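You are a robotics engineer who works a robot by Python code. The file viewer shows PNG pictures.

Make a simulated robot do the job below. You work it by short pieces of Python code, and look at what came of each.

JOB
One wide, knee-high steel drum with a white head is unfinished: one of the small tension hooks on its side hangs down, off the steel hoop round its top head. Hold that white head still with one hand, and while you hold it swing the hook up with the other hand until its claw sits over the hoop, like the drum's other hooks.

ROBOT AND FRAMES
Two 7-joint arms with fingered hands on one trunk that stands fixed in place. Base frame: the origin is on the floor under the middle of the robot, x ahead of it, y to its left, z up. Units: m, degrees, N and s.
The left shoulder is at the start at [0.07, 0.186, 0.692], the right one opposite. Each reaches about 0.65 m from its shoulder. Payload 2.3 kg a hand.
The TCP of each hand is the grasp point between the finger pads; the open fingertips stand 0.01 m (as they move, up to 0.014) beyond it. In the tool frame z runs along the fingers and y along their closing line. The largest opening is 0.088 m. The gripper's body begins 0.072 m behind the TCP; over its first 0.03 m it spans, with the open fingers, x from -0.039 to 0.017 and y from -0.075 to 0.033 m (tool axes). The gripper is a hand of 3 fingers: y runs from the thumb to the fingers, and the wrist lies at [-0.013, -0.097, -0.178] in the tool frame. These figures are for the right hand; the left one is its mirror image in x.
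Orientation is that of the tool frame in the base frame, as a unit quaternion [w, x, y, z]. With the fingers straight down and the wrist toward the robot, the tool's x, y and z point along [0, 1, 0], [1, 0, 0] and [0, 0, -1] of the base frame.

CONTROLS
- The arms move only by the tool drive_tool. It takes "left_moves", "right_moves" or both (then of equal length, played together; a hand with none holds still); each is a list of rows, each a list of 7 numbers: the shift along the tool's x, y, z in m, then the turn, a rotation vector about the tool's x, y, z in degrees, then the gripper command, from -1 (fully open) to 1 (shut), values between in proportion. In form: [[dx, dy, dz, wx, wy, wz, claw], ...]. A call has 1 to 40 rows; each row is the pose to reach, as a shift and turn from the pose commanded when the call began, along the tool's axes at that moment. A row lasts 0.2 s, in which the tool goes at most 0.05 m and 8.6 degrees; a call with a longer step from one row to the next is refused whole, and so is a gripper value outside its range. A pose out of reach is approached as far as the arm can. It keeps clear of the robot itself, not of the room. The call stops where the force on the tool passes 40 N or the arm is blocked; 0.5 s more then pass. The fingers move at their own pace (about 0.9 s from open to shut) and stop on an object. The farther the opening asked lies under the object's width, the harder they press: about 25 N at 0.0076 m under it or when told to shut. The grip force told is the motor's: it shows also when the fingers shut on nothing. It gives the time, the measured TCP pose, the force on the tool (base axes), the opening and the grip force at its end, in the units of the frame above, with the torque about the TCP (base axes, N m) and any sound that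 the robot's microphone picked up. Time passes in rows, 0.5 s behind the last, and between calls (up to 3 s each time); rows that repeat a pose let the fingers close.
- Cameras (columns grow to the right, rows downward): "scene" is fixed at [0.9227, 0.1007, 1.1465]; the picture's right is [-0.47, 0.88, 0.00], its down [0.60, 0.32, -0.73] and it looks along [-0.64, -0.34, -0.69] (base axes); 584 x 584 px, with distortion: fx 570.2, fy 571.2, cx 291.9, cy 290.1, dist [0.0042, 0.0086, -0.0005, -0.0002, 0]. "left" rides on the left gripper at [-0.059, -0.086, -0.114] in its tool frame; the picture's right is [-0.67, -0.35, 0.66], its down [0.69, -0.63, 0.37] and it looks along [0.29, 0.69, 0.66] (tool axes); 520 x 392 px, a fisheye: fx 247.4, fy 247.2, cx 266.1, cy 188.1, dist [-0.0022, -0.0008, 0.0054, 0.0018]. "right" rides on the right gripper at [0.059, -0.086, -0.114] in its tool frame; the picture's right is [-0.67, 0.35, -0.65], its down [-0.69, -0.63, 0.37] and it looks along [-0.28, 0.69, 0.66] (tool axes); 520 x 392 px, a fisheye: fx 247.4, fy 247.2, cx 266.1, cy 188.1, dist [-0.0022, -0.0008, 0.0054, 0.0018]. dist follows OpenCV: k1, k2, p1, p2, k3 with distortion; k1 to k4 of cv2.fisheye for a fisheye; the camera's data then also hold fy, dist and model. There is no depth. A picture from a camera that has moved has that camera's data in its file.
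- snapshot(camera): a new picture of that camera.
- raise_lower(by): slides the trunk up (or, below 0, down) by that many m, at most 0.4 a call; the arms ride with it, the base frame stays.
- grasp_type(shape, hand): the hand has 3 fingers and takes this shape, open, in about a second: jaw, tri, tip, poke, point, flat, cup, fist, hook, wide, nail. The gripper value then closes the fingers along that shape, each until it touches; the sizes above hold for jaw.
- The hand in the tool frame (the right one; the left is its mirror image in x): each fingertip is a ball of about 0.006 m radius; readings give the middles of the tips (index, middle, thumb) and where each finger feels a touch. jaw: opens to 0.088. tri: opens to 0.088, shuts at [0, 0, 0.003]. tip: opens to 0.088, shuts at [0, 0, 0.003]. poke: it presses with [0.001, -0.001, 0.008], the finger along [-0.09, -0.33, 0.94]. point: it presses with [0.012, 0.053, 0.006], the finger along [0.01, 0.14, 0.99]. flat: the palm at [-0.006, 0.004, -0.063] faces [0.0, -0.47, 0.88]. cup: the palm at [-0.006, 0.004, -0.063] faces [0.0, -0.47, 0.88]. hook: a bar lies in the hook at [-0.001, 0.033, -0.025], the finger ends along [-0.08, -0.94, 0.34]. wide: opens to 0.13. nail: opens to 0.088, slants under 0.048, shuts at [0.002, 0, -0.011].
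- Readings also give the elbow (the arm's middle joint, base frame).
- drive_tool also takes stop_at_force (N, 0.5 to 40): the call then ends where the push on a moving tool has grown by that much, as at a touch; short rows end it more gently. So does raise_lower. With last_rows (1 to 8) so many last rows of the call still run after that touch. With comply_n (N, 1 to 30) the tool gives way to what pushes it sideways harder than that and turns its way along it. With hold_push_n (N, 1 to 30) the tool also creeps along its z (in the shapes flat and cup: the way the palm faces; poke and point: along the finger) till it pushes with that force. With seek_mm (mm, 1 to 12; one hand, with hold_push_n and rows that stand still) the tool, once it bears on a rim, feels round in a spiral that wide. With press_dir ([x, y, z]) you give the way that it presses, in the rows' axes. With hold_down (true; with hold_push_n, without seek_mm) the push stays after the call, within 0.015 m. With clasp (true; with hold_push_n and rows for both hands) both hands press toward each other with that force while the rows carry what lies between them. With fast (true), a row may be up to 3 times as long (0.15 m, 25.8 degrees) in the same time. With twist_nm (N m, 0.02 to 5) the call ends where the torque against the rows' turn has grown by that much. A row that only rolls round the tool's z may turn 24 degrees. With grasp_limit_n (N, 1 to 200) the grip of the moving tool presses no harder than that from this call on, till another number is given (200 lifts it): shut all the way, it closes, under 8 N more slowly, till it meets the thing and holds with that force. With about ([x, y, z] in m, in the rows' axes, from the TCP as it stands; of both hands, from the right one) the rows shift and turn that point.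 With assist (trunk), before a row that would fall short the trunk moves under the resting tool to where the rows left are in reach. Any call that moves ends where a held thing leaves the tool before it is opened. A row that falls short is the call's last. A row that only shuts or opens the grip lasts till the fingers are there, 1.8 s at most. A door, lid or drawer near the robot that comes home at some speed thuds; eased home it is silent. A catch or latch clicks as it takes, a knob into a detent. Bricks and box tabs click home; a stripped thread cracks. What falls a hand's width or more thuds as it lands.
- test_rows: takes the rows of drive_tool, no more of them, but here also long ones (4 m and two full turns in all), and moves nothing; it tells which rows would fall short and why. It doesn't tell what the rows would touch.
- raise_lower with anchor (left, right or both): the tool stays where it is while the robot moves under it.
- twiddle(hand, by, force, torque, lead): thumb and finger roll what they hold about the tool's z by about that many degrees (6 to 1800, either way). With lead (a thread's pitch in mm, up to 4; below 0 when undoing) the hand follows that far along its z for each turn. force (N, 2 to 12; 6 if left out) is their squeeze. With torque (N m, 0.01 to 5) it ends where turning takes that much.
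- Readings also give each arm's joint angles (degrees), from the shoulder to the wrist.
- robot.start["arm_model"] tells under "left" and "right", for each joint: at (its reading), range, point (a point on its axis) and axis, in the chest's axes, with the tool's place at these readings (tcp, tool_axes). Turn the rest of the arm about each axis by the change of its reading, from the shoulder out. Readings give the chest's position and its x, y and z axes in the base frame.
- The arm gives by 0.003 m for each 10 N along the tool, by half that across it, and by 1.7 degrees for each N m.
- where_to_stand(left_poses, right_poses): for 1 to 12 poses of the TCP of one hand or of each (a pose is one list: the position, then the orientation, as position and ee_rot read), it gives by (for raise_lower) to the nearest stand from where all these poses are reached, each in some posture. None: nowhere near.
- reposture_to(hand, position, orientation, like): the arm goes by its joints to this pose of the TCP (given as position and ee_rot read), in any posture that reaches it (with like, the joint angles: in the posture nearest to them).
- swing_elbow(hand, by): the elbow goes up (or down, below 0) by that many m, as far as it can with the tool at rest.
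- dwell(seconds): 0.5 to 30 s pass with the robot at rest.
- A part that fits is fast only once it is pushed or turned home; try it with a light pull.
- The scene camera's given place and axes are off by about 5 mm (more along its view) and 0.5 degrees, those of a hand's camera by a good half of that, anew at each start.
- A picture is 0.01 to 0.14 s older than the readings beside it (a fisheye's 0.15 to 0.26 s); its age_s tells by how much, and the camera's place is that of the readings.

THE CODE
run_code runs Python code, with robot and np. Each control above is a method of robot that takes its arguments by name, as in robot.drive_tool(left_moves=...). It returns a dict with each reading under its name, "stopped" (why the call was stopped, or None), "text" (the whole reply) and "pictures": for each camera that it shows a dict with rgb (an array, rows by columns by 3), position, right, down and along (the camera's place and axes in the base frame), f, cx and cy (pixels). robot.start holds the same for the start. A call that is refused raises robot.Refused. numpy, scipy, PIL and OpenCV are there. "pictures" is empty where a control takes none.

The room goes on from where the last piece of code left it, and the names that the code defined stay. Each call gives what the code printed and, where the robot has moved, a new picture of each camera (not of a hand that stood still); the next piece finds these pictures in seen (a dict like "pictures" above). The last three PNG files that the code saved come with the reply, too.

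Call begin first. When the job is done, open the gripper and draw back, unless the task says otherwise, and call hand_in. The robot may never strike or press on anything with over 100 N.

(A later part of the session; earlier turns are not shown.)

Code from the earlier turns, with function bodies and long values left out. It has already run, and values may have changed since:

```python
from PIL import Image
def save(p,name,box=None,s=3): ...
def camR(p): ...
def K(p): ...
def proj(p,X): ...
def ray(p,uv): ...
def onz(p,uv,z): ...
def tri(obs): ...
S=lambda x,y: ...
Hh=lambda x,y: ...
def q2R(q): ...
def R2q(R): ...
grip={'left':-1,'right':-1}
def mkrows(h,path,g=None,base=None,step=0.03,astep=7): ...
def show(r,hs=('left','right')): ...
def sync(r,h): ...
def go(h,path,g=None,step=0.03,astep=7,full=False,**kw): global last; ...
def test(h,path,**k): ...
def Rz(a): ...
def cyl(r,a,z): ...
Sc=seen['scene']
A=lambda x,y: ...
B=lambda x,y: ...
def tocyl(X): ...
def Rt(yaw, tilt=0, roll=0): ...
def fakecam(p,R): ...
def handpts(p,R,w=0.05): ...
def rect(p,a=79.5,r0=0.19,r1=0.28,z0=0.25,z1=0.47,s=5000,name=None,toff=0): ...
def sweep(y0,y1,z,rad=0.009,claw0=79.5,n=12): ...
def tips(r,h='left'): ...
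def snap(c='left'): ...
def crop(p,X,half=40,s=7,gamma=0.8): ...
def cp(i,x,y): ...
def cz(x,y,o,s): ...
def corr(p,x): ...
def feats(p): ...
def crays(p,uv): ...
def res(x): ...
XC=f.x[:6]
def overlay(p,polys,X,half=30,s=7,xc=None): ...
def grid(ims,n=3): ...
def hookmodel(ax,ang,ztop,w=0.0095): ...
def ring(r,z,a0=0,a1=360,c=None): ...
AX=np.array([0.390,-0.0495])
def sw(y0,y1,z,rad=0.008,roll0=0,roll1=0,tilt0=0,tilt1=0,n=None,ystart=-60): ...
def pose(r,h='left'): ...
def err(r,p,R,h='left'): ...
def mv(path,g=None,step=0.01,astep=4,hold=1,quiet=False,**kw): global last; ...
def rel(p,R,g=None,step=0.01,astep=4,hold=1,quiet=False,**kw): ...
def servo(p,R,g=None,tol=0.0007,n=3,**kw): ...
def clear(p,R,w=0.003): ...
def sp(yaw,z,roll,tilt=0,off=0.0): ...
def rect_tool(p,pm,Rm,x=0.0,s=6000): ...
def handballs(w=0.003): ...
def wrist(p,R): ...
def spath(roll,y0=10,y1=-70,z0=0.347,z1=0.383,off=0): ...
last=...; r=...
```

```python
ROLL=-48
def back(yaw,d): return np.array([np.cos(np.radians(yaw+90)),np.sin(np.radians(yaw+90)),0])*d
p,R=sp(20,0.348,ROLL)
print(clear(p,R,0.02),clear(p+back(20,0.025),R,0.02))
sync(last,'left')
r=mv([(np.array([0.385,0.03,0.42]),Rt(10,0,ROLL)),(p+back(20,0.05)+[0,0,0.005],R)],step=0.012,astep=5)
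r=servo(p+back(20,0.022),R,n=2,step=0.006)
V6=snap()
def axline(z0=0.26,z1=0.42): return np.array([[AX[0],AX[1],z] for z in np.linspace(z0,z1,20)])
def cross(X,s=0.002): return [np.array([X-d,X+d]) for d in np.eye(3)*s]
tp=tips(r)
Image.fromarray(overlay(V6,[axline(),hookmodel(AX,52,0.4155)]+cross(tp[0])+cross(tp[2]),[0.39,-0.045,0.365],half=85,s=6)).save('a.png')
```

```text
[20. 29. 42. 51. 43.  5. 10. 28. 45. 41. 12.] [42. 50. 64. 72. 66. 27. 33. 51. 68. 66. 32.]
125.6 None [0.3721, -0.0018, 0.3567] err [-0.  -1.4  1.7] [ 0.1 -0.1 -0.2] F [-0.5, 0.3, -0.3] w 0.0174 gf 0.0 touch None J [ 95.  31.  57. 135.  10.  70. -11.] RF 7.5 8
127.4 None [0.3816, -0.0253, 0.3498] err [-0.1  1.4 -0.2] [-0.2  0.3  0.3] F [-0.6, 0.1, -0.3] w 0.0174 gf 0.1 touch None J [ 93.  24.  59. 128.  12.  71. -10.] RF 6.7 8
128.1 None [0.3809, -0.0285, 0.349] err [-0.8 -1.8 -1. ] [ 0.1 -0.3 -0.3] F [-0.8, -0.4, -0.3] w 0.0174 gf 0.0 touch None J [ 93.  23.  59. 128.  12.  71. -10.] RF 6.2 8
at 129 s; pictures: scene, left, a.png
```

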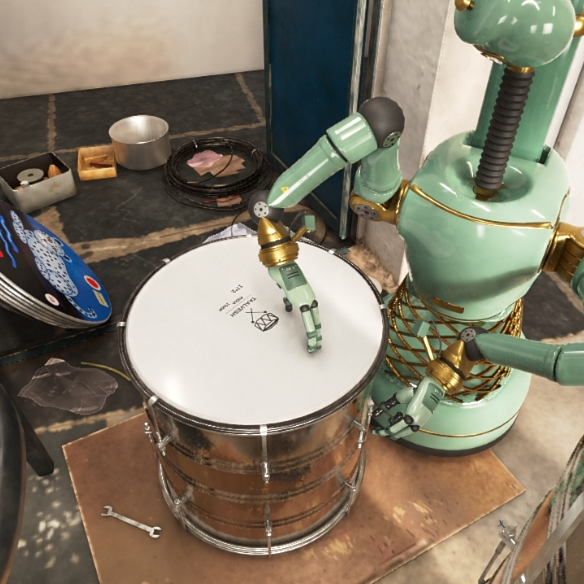

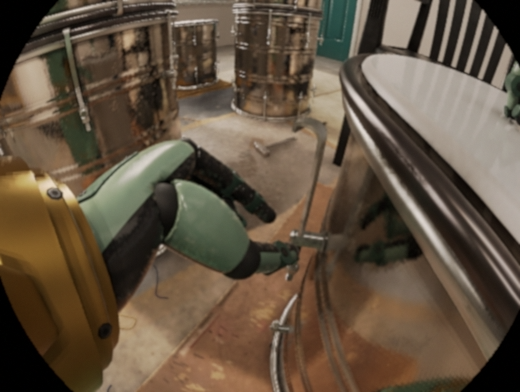

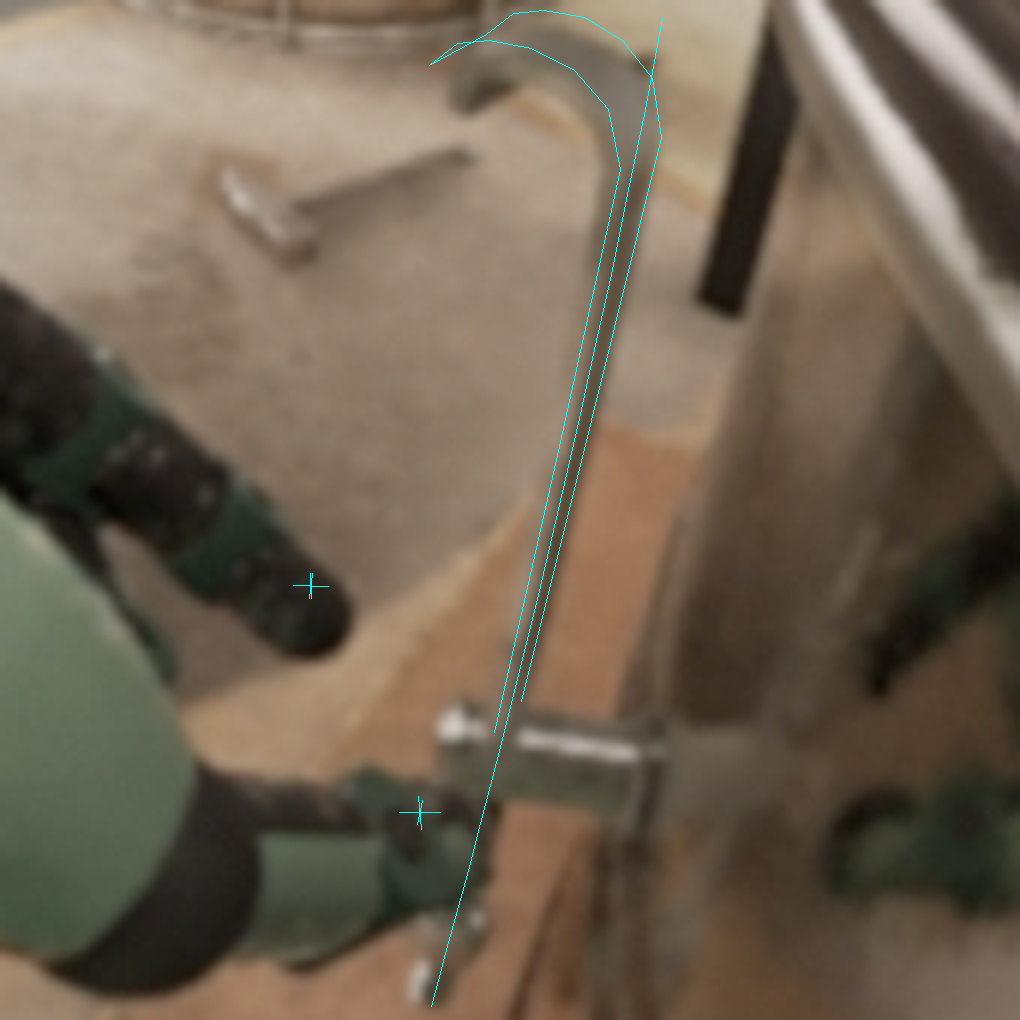

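```python
r=robot.dwell(seconds=0.5);last=r;print(r['left_position'],p)
r=rel(p+np.array([0,0,0.001]),R,step=0.002,hold=2,stop_at_force=4)
r=robot.dwell(seconds=0.7);last=r;print(r['left_position'],err(r,p,R),r.get('left_touch'))
def look(r,ang,ztop,name='a.png',ctr=None,half=95,s=5):
    V=snap();tp=tips(r)
    ctr=[0.39,-0.047,ztop-0.045] if ctr is None else ctr
    im=overlay(V,[axline(),hookmodel(AX,ang,ztop)]+cross(tp[0])+cross(tp[2]),ctr,half=half,s=s)
    Image.fromarray(im).save(name);return V
V7=look(r,52,0.4155)
```

```text
[0.3809, -0.0284, 0.3489] [ 0.3892 -0.0474  0.35  ]
134.2 None [0.3892, -0.0474, 0.353] err [-0.  0.  2.] [-0.1  0.1  0.1] F [0.02, -0.22, -0.03] w 0.0174 gf 0.1 touch None J [ 92.  20.  62. 123.  15.  70. -12.] RF 7.14 8
[0.3894, -0.0472, 0.3525] (array([0.2, 0.2, 2.5]), array([-0.1,  0.1,  0.2])) None
at 136 s; pictures: scene, left, a.png
```

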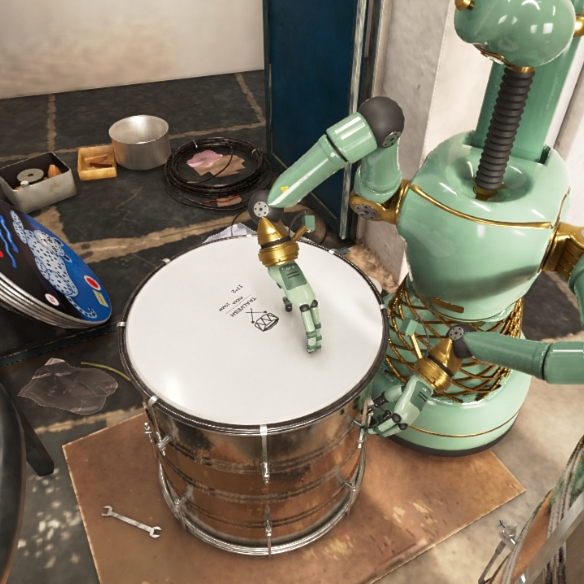

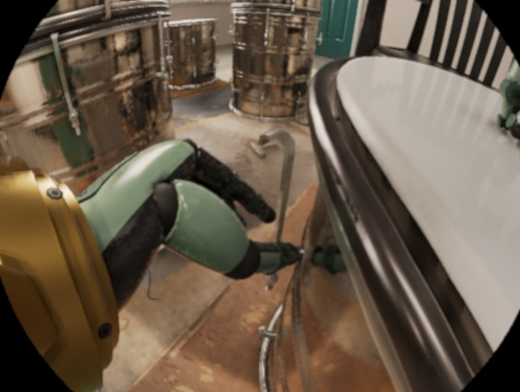

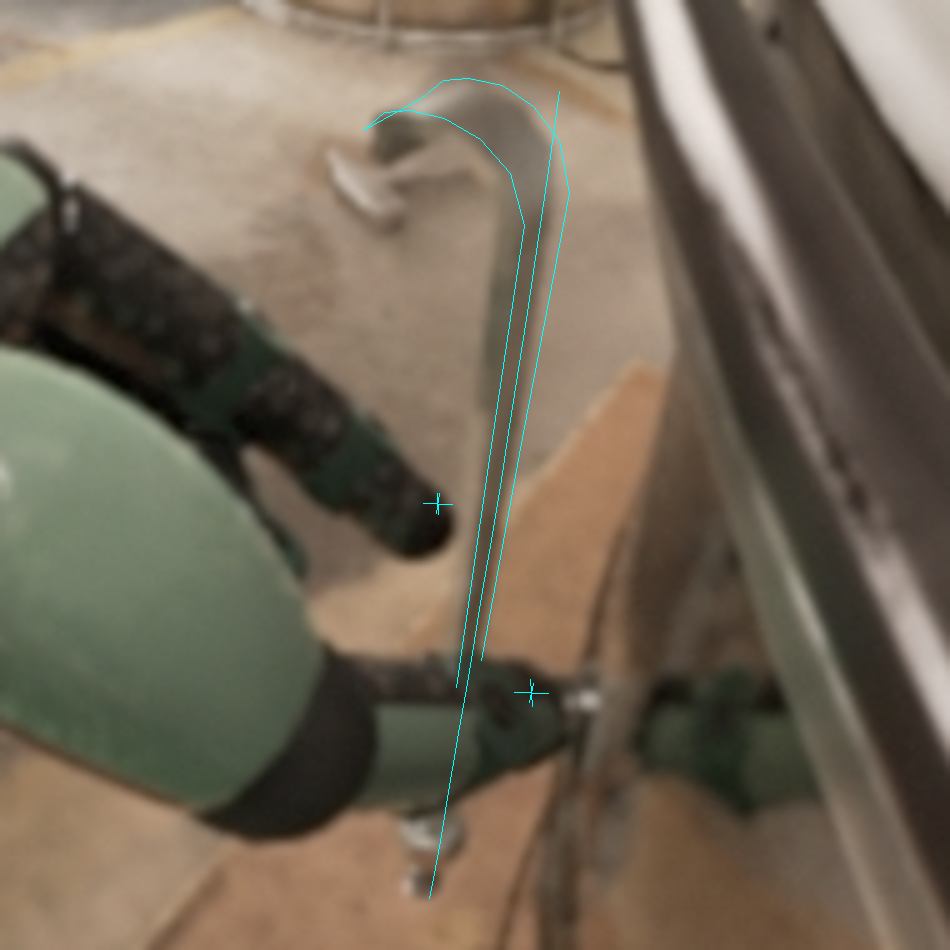

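```python
p,R=sp(20,0.3455,ROLL)
r=rel(p+[0,0,0.0005],R,step=0.001,hold=2,stop_at_force=4)
rows=[[0,0,0,0,0,0,g] for g in (0.65,0.72,0.8,0.88,1,1,1,1)]
r=robot.drive_tool(left_moves=rows,grasp_limit_n=12);last=r;grip['left']=1
print(r['left_position'],r['left_width'],r['left_gripper_force'],r['left_fingertips'],r.get('left_touch'),r.get('left_mean force'),r['left_wrist_torque'],r['stopped'],r.get('right_mean force'))
V8=look(r,25,0.4155)
```

```text
139.3 None [0.3891, -0.0465, 0.3473] err [-0.1  0.9 -0.7] [-0.1  0.1  0.1] F [-0.11, 0.57, -0.6] w 0.0174 gf 0.0 touch None J [ 91.  19.  62. 122.  14.  70. -12.] RF 8.65 8
[0.3887, -0.0463, 0.3476] 0.0063 11.5 [[-0.0021, 0.0042, 0.0029], [0.0065, -0.0019, -0.0488], [-0.0002, -0.0057, 0.0005]] [[-0.0005, 0.0006, 0.0026], None, [-0.0001, -0.0012, 0.0023]] [-1.1, -0.3, 0.16] [0.03, -0.03, 0.04] None [-0.64, -0.67, 7.63]
at 143 s; pictures: scene, left, a.png
```

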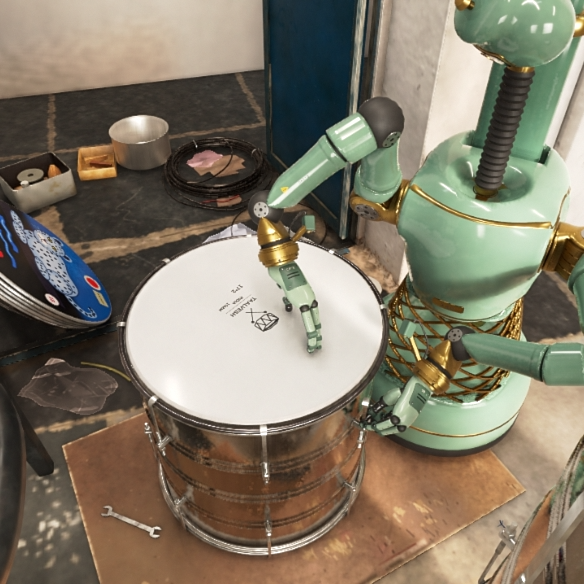

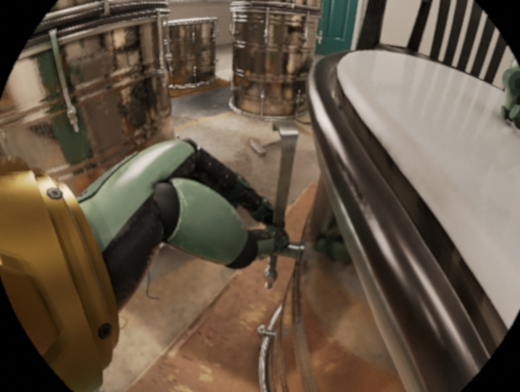

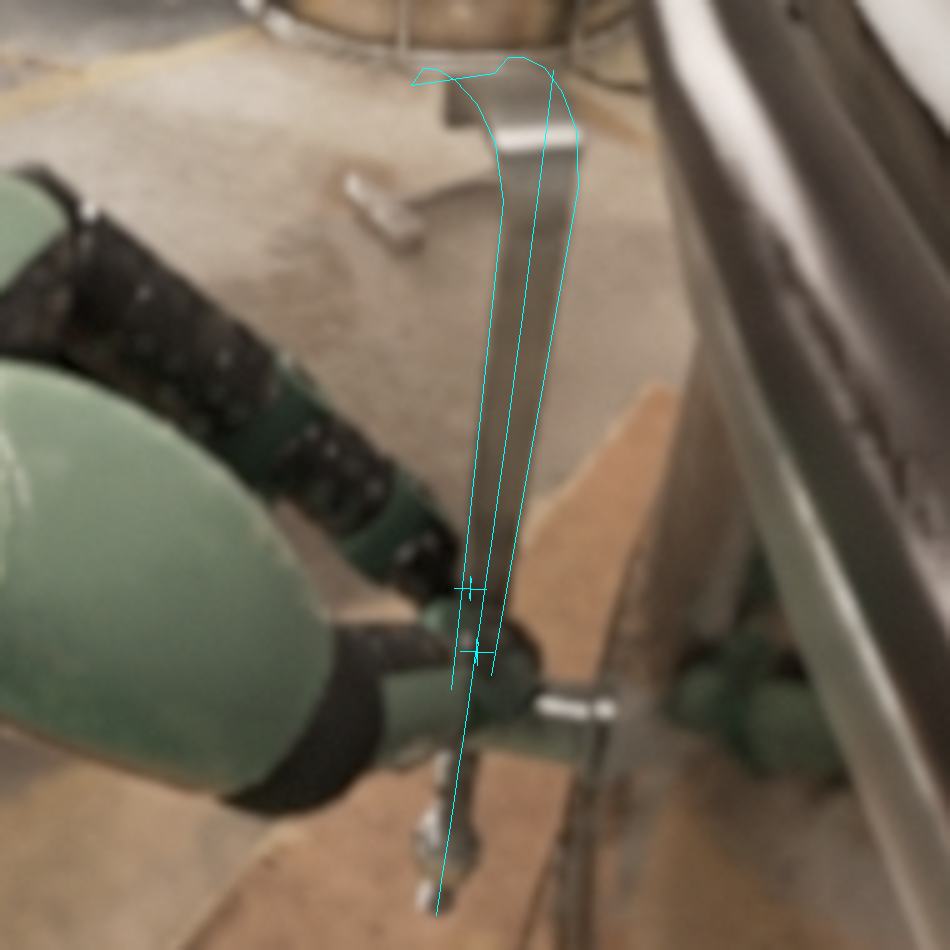

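```python
def shift(d,dyaw=0,n=10,hold=2,g=None,**kw):
    """shift in base axes and turn about the vertical through the pinch, from the commanded pose"""
    global last
    pm,Rm=pose(last);piv=Rm@np.array([0,0,0.0025]);rows=[]
    for i in range(1,n+1):
        Q=Rz(dyaw*i/n);dp=np.array(d)*i/n+piv-Q@piv
        rows.append([*map(float,Rm.T@dp),*map(float,Rm.T@np.array([0,0,dyaw*i/n])),float(grip['left'] if g is None else g)])
    rows+=[rows[-1]]*hold
    r=robot.drive_tool(left_moves=rows,**kw);last=r;grip['left']=rows[-1][6];rep(r);return r
def pinch(r):
    pm,Rm=pose(r);return pm+Rm@np.array([0,0,0.0025])
def yawof(r):
    Rm=pose(r)[1];return np.degrees(np.arctan2(Rm[1,1],Rm[0,1]))
def rep(r):
    print(r['t'],(r['stopped'] or '')[:60],'pinch',pinch(r),'yaw %.1f'%yawof(r),'F',r.get('left_mean force',r['left_force']),'T',r['left_wrist_torque'],'w',r['left_width'],'gf',r['left_gripper_force'],'touch',r.get('left_touch'),'J',np.round(r['left_joint angles']),'RF',r.get('right_mean force',r['right_force'])[2],r.get('right_still pressing with'),[l for l in r['text'].split('\n') if 'sound' in l or 'heard' in l])
Z0=pinch(last)[2];print(Z0)
r=shift([0,0,0.015],n=15,stop_at_force=4)
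V9=look(r,22,0.4155+pinch(r)[2]-Z0,ctr=[0.39,-0.047,0.37],half=110,s=4)
```

```text
0.34592808008598497
148.8  pinch [ 0.3895 -0.0483  0.3609] yaw 20.0 F [0.38, 0.68, -0.27] T [-0.02, 0.03, 0.02] w 0.0057 gf 5.9 touch [[-0.0007, 0.0011, 0.003], None, [-0.0013, -0.0007, 0.0018]] J [ 94.  20.  63. 124.  17.  70. -13.] RF 6.87 8 []
at 149 s; pictures: scene, left, a.png
```

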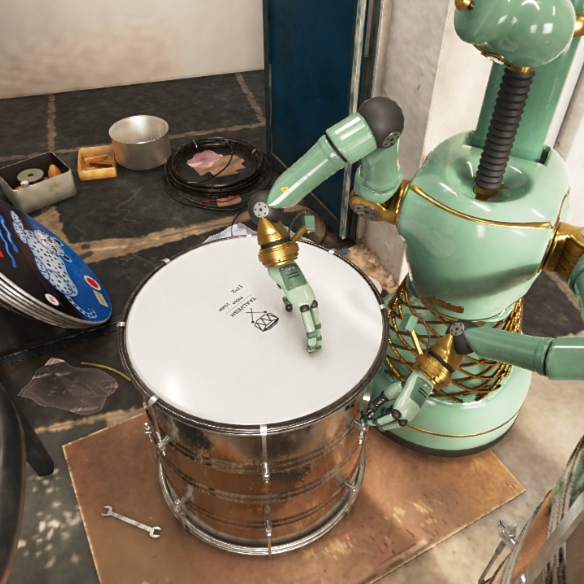

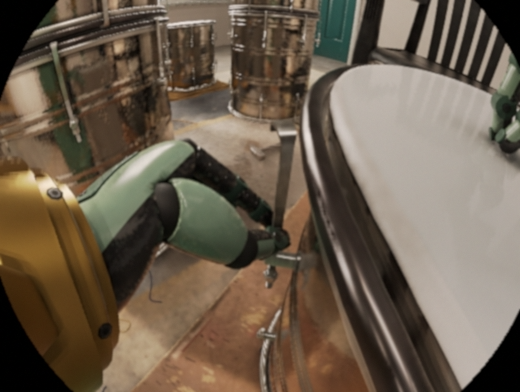

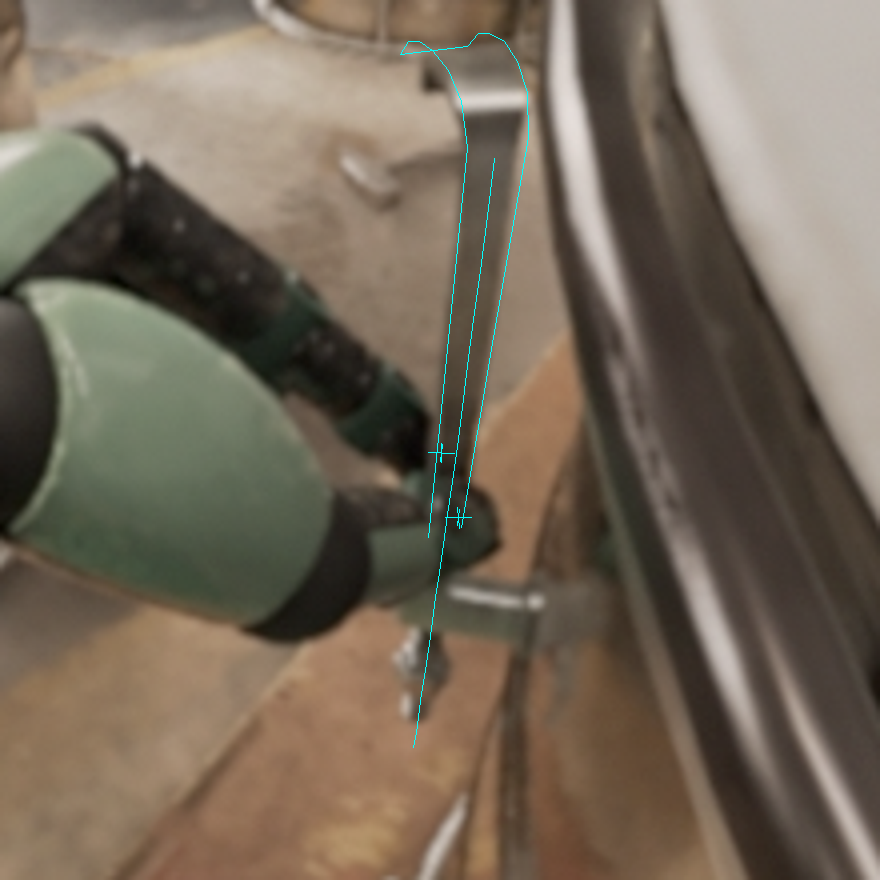

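```python
r=shift([0,0,0.014],n=14,stop_at_force=4,grasp_limit_n=15)
if not r['stopped']: r=shift([0,0,0.012],n=24,stop_at_force=3)
print('lift',pinch(r)[2]-Z0)
V10=look(r,22,0.4155+pinch(r)[2]-Z0,ctr=[0.39,-0.047,0.395],half=120,s=4)
def rlook(name='b.png',half=35,s=10):
    W=snap('right');im,o=crop(W,[0.389,-0.053,0.447],half,s,1.0);Image.fromarray(im).save(name);return W
W1=rlook()
```

```text
153.9 stopped in row 10 (left hand): the force on the tool changed pinch [ 0.3896 -0.0486  0.3686] yaw 19.8 F [2.0, -2.4, -1.2] T [-0.01, 0.01, 0.02] w 0.0038 gf 13.6 touch [[-0.0004, 0.0015, 0.0018], None, [-0.0002, -0.001, 0.0022]] J [ 95.  20.  64. 125.  19.  70. -13.] RF 8.2 8 []
lift 0.022695980998788057
at 155 s; pictures: scene, left, a.png, b.png
```

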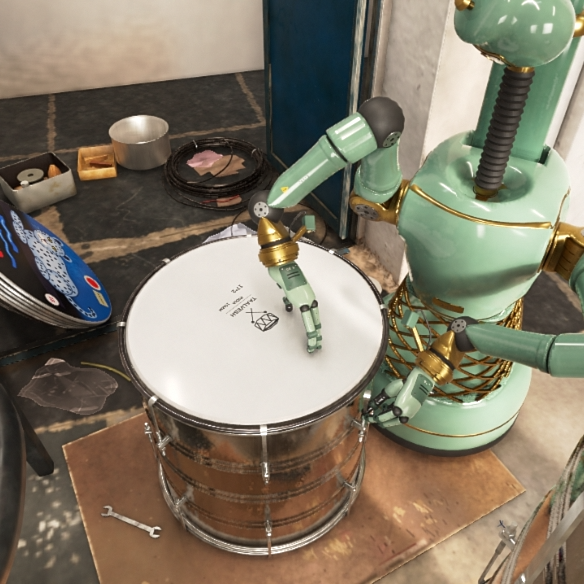

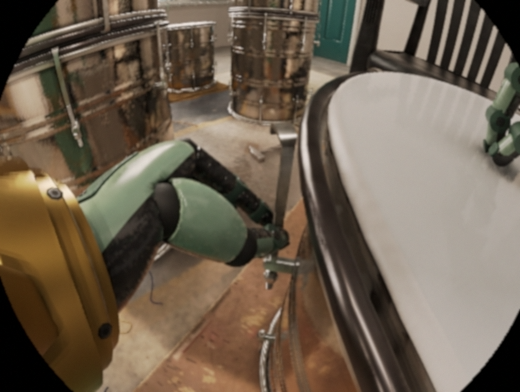

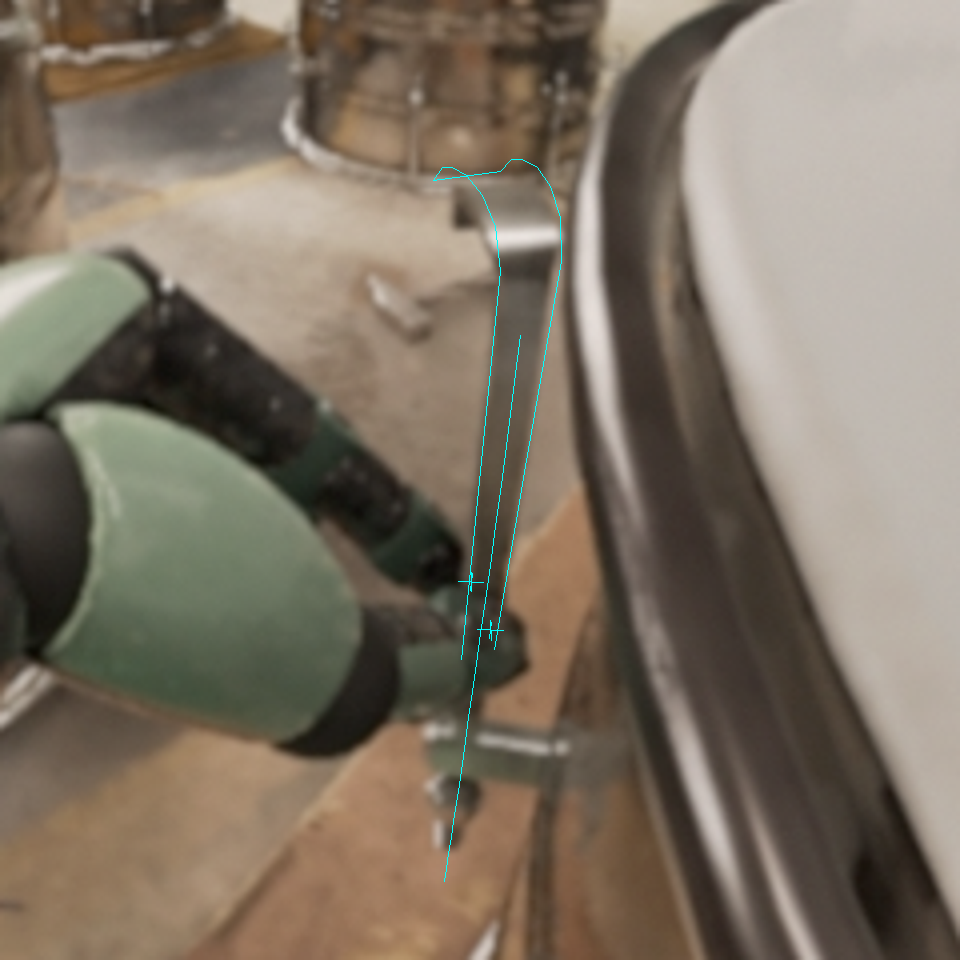

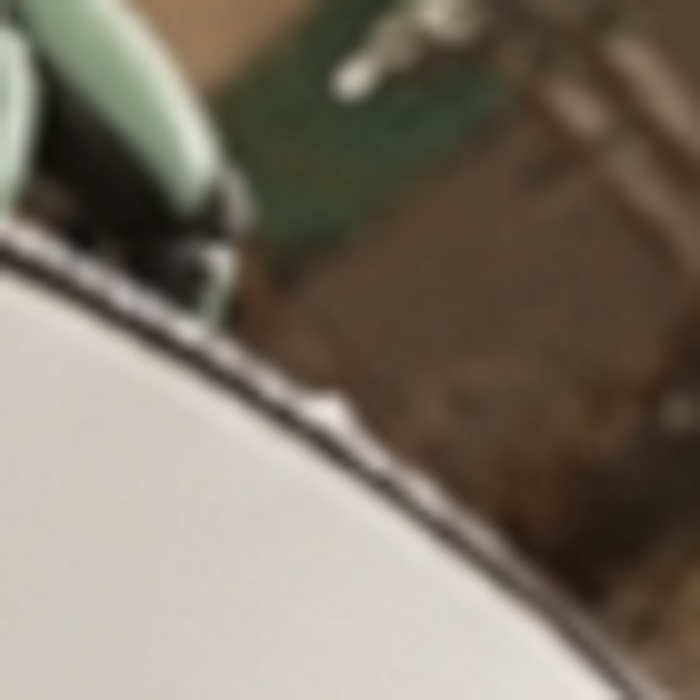

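```python
def force(r): return np.array(r.get('left_mean force',r['left_force']))
r=robot.dwell(seconds=0.6);last=r;rep(r)
for i in range(6):
    F_=force(last)
    r=shift([0.00015*F_[0],0.00015*F_[1],0.003],n=4,hold=3,stop_at_force=6)
    print('   lift %.4f'%(pinch(r)[2]-Z0))
    if r['stopped'] or force(r)[2]<-2.5: break
V10=look(r,22,0.4155+pinch(r)[2]-Z0,ctr=[0.39,-0.047,0.40],half=120,s=4)
W1=rlook()
```

```text
157.8  pinch [ 0.3896 -0.0485  0.3684] yaw 20.0 F [1.16, -1.25, -0.17] T [-0.02, -0.04, 0.02] w 0.0037 gf 15.0 touch [[-0.0012, 0.0015, 0.0025], None, [0.0, -0.0012, 0.0013]] J [ 95.  20.  64. 125.  19.  70. -13.] RF 7.66 8 []
160.5 stopped in row 7 (left hand): the force on the tool changed  pinch [ 0.39   -0.0483  0.3699] yaw 20.0 F [-0.1, 1.87, -5.57] T [-0.03, -0.01, 0.01] w 0.0045 gf 14.6 touch [[-0.0009, 0.0015, 0.0016], None, [-0.0005, -0.0013, 0.002]] J [ 96.  20.  64. 125.  19.  70. -13.] RF 7.83 8 []
   lift 0.0240
at 162 s; pictures: scene, a.png, b.png
```

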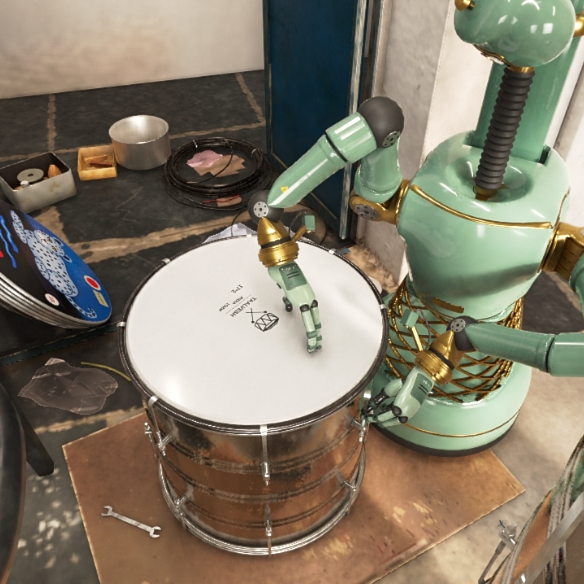

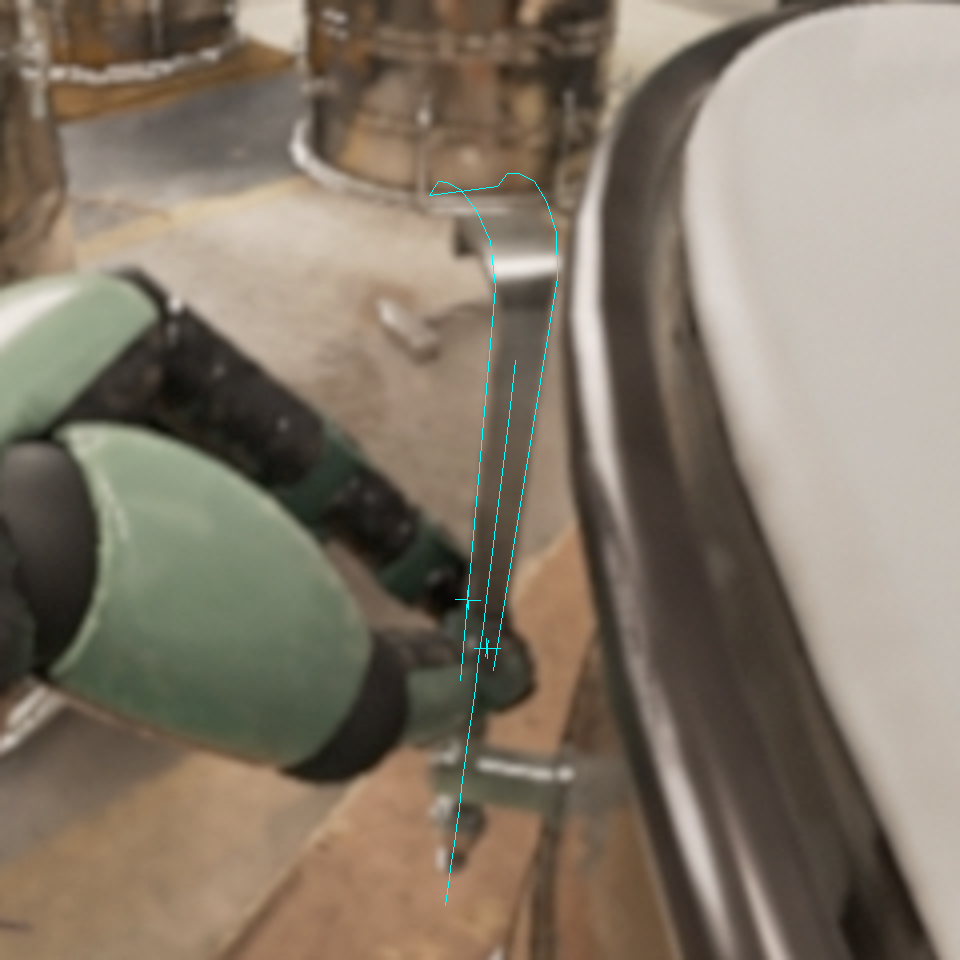

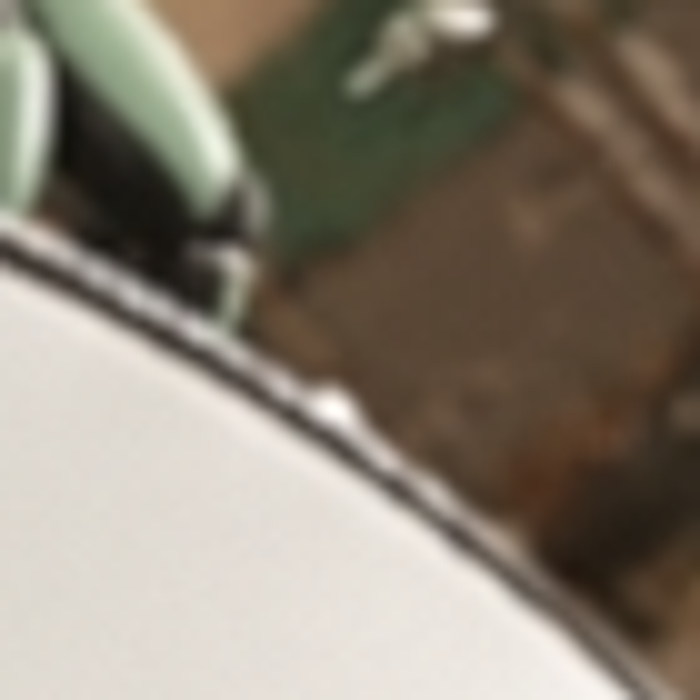

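```python
r=robot.dwell(seconds=0.6);last=r;rep(r)
S2=snap('scene')
Image.fromarray(np.hstack([rect(Sc,a=79.5,r0=.2,r1=.27,z0=.25,z1=.46,s=4500),rect(S2,a=79.5,r0=.2,r1=.27,z0=.25,z1=.46,s=4500),rect(corr(V8,XC),a=80.4,r0=.2,r1=.27,z0=.25,z1=.46,s=4500),rect(corr(snap(),XC),a=80.4,r0=.2,r1=.27,z0=.25,z1=.46,s=4500)])).save('a.png')
```

```text
164.3  pinch [ 0.3899 -0.0479  0.3699] yaw 20.0 F [-0.98, 2.14, -3.32] T [0.0, 0.02, 0.0] w 0.0031 gf 15.0 touch [[-0.0021, 0.0009, 0.0023], None, [-0.0011, -0.0012, 0.0032]] J [ 96.  20.  64. 125.  19.  70. -13.] RF 7.55 8 []
at 166 s; pictures: scene, a.png
```

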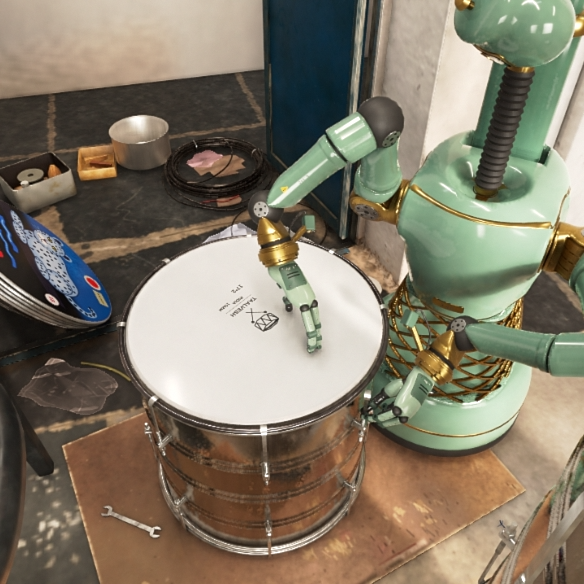

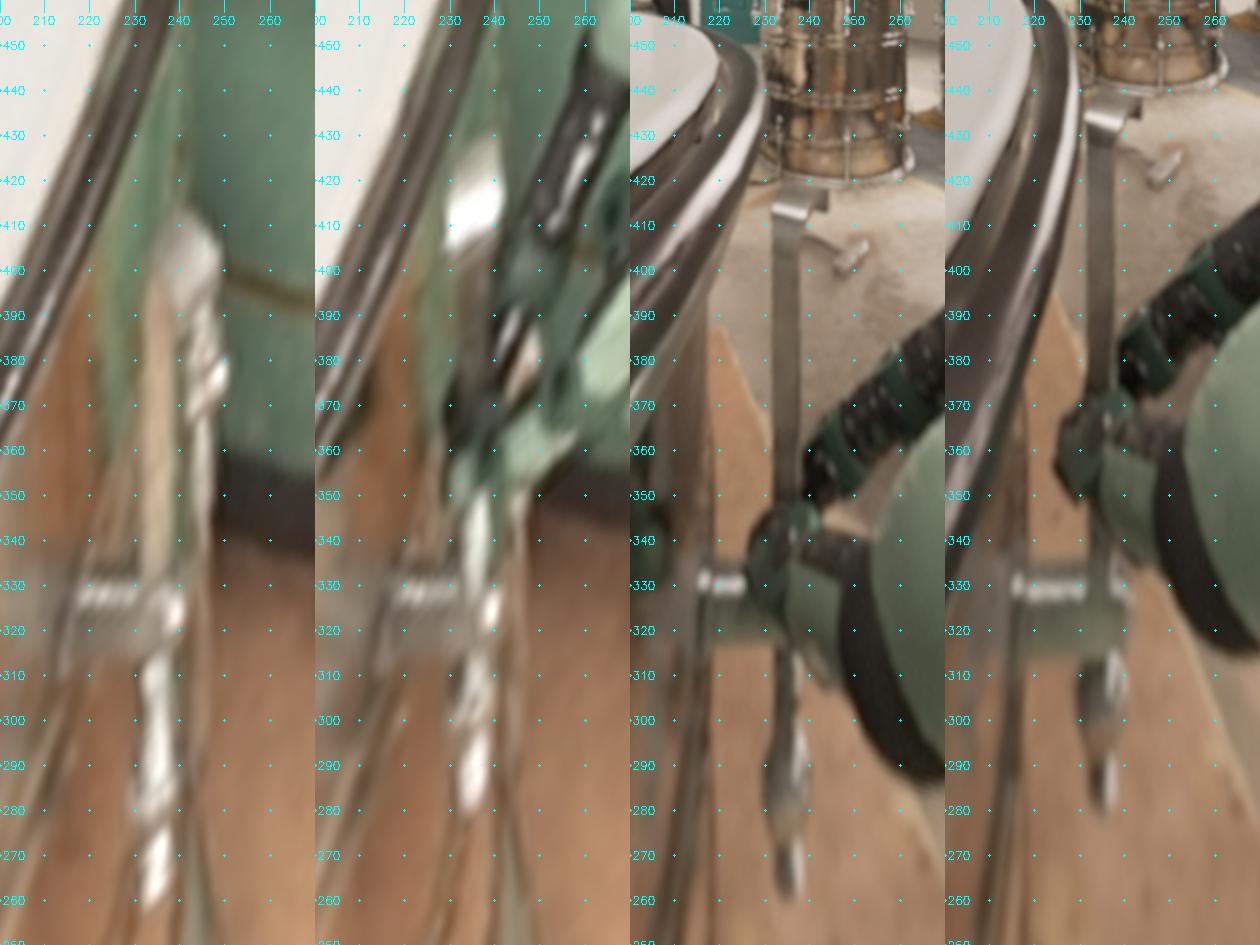

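```python
RAD=np.array([np.cos(np.radians(80.4)),np.sin(np.radians(80.4)),0]);TAN=np.array([-RAD[1],RAD[0],0])
r=shift([0,0,-0.003],n=4,hold=4)
for i in range(3):
    r=shift(RAD*0.001,n=3,hold=4)
    if force(r)@RAD<-3: break
V11=snap()
Image.fromarray(np.hstack([rect(corr(V10,XC),a=80.4,r0=.21,r1=.26,z0=.27,z1=.46,s=5500),rect(corr(V11,XC),a=80.4,r0=.21,r1=.26,z0=.27,z1=.46,s=5500)])).save('a.png')
```

```text
169.9  pinch [ 0.39   -0.0485  0.3667] yaw 20.0 F [-1.81, 2.25, -0.22] T [0.0, -0.03, 0.02] w 0.0031 gf 14.8 touch [[-0.002, 0.0014, 0.002], None, [-0.0016, -0.0009, 0.0023]] J [ 95.  20.  64. 125.  19.  70. -13.] RF 8.45 8 []
171.7  pinch [ 0.3904 -0.0468  0.3669] yaw 19.8 F [-2.45, -0.12, -0.49] T [0.03, 0.03, -0.02] w 0.0028 gf 15.2 touch [[-0.0024, -0.0003, 0.0024], None, [-0.0023, -0.0019, 0.0017]] J [ 95.  20.  64. 125.  19.  70. -13.] RF 8.31 8 []
173.5  pinch [ 0.3903 -0.0464  0.3668] yaw 19.7 F [-2.26, -2.47, -0.04] T [-0.04, 0.02, 0.0] w 0.003 gf 14.9 touch [[-0.0029, 0.0006, 0.0014], None, [-0.0026, -0.0016, 0.002]] J [ 95.  20.  64. 125.  18.  70. -13.] RF 8.45 8 []
175.2  pinch [ 0.3904 -0.0467  0.3675] yaw 19.7 F [-2.08, -3.31, -0.34] T [0.01, -0.02, -0.02] w 0.003 gf 15.0 touch [[-0.0015, -0.0007, 0.0023], None, [-0.002, -0.002, 0.0021]] J [ 95.  20.  64. 125.  19.  70. -13.] RF 8.72 8 []
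at 176 s; pictures: scene, a.png
```

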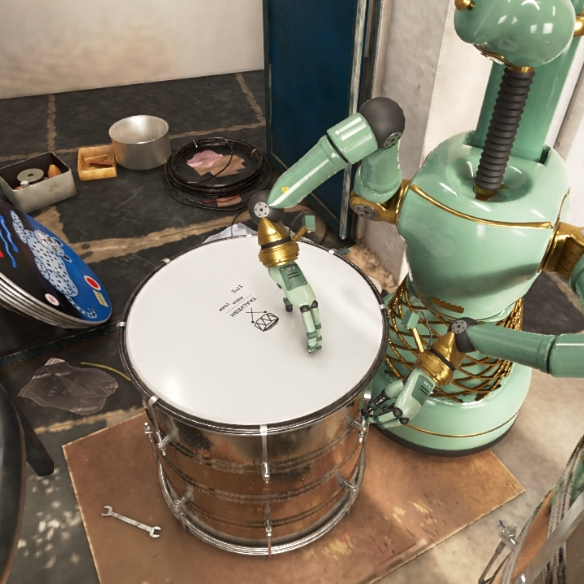

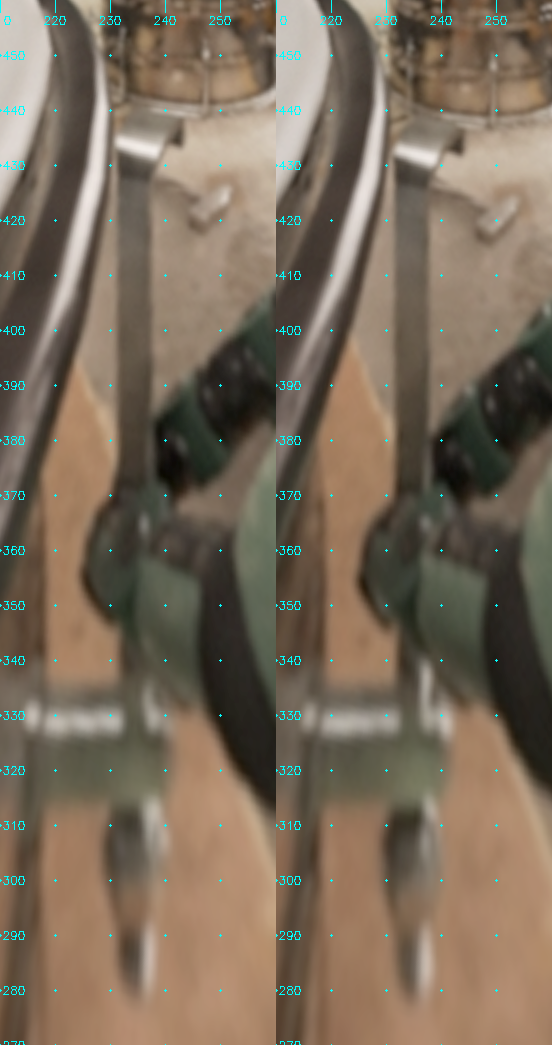

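```python
r=shift(-RAD*0.0015+np.array([-0.0007,0,0]),n=3,hold=3)
pm,Rm=pose(last)
print(robot.test_rows(left_moves=[[0,0,0,*map(float,Rm.T@np.array([0,0,a])),1] for a in (5,10,15,20)])['text'][:200])
print(clear(*sp(38,0.367,ROLL)),clear(*sp(38,0.385,ROLL)))
for i in range(2):
    F_=force(last)
    r=shift([0.0003*F_[0],0.0003*F_[1],0],dyaw=9,n=6,hold=3,stop_at_force=9)
    if r['stopped']: break
V12=look(r,38,0.4155+pinch(r)[2]-Z0-0.002,ctr=[0.39,-0.047,0.40],half=120,s=4)
```

```text
179.1  pinch [ 0.39   -0.0469  0.3674] yaw 19.7 F [0.09, -3.57, 0.03] T [0.02, 0.01, 0.0] w 0.0028 gf 15.1 touch [[-0.0013, 0.0009, 0.0022], None, [-0.0013, -0.0006, 0.0019]] J [ 95.  20.  64. 125.  19.  70. -13.] RF 7.84 8 []
every row is in reach
left fingertips at the last pose, as now bent (base frame): [[0.393, -0.045, 0.368], [0.36, -0.015, 0.397], [0.386, -0.05, 0.368]]
[18. 27. 40. 51. 36.  6.  8. 12. 24. 14. 21.] [18. 27. 30. 44. 25.  6.  8.  5. 24. 17. 39.]
181.9  pinch [ 0.3911 -0.0481  0.3664] yaw 28.6 F [-1.83, -0.54, -0.48] T [0.0, 0.04, 0.01] w 0.0024 gf 6.9 touch [[-0.001, 0.0014, 0.003], None, [-0.0013, -0.0003, 0.0034]] J [ 94.  14.  66. 124.  23.  83.  -8.] RF 7.74 8 []
184.3  pinch [ 0.3886 -0.0482  0.3667] yaw 37.8 F [-0.28, 0.64, -0.47] T [0.01, 0.01, -0.02] w 0.0019 gf 6.9 touch [[-0.0008, 0.0006, 0.0024], None, [-0.0011, -0.0016, 0.0029]] J [ 91.   7.  68. 121.  28.  94.  -3.] RF 7.49 8 []
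at 185 s; pictures: scene, left, a.png
```

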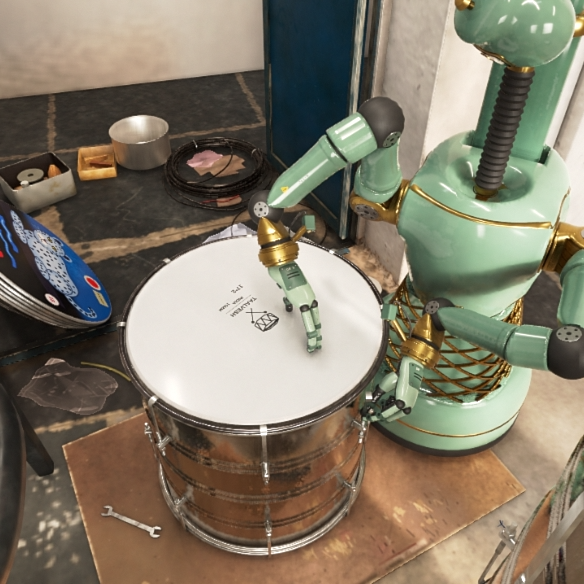

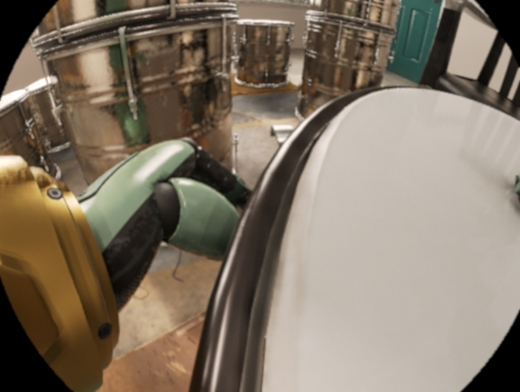

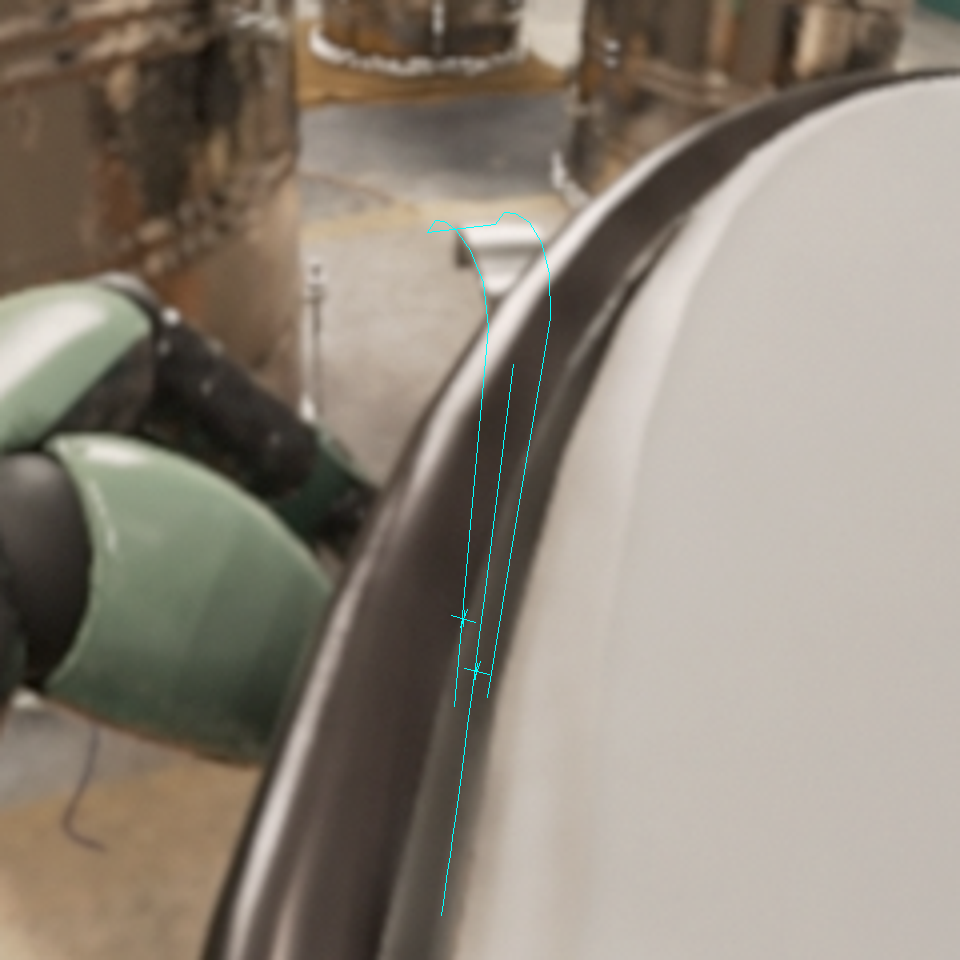

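```python
for i in range(7):
    F_=force(last)
    r=shift([0.00015*F_[0],0.00015*F_[1],0.003],n=4,hold=3,stop_at_force=6)
    print('   lift %.4f'%(pinch(r)[2]-Z0))
    if r['stopped'] or force(r)[2]<-3: break
V13=look(r,38,0.4155+pinch(r)[2]-Z0-0.002,ctr=[0.39,-0.047,0.42],half=100,s=4)
W1=rlook()
S3=snap('scene')
Image.fromarray(np.hstack([rect(S2,a=79.5,r0=.2,r1=.27,z0=.25,z1=.46,s=4500),rect(S3,a=79.5,r0=.2,r1=.27,z0=.25,z1=.46,s=4500)])).save('c.png')
```

```text
188.5  pinch [ 0.389  -0.0482  0.3697] yaw 37.8 F [0.35, -0.09, -0.41] T [-0.03, -0.04, 0.0] w 0.0022 gf 10.7 touch [[-0.0007, 0.0017, 0.0018], None, [-0.0008, -0.0013, 0.0021]] J [ 92.   8.  69. 121.  28.  94.  -3.] RF 7.38 8 []
   lift 0.0238
190.6  pinch [ 0.3892 -0.0475  0.3735] yaw 37.8 F [0.22, -1.13, -2.95] T [0.0, 0.01, 0.01] w 0.0028 gf 15.6 touch [[-0.0012, 0.001, 0.0016], None, [0.0005, -0.0016, 0.0024]] J [ 92.   8.  70. 122.  29.  94.  -3.] RF 6.68 8 []
   lift 0.0276
192.5  pinch [ 0.3888 -0.0473  0.3753] yaw 37.8 F [-0.43, -0.37, -0.49] T [-0.02, 0.01, 0.02] w 0.0029 gf 14.4 touch [[-0.0016, 0.0006, 0.0021], None, [-0.0005, -0.0012, 0.0024]] J [ 93.   8.  70. 122.  29.  94.  -4.] RF 7.39 8 []
   lift 0.0294
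194.3  pinch [ 0.3906 -0.0482  0.3774] yaw 37.8 F [2.3, 0.84, -0.09] T [-0.02, -0.03, 0.0] w 0.0027 gf 15.0 touch [[-0.0007, 0.0013, 0.0016], None, [-0.0006, -0.0013, 0.0019]] J [ 93.   8.  70. 122.  30.  94.  -4.] RF 7.25 8 []
   lift 0.0315
196.1  pinch [ 0.3897 -0.0499  0.3798] yaw 37.8 F [0.08, 0.1, -3.97] T [-0.02, -0.01, -0.01] w 0.0025 gf 14.8 touch [[-0.0012, 0.0007, 0.0018], None, [0.0002, -0.0013, 0.0023]] J [ 93.   8.  71. 122.  30.  94.  -4.] RF 7.54 8 []
   lift 0.0339
at 198 s; pictures: scene, left, a.png, b.png, c.png
```

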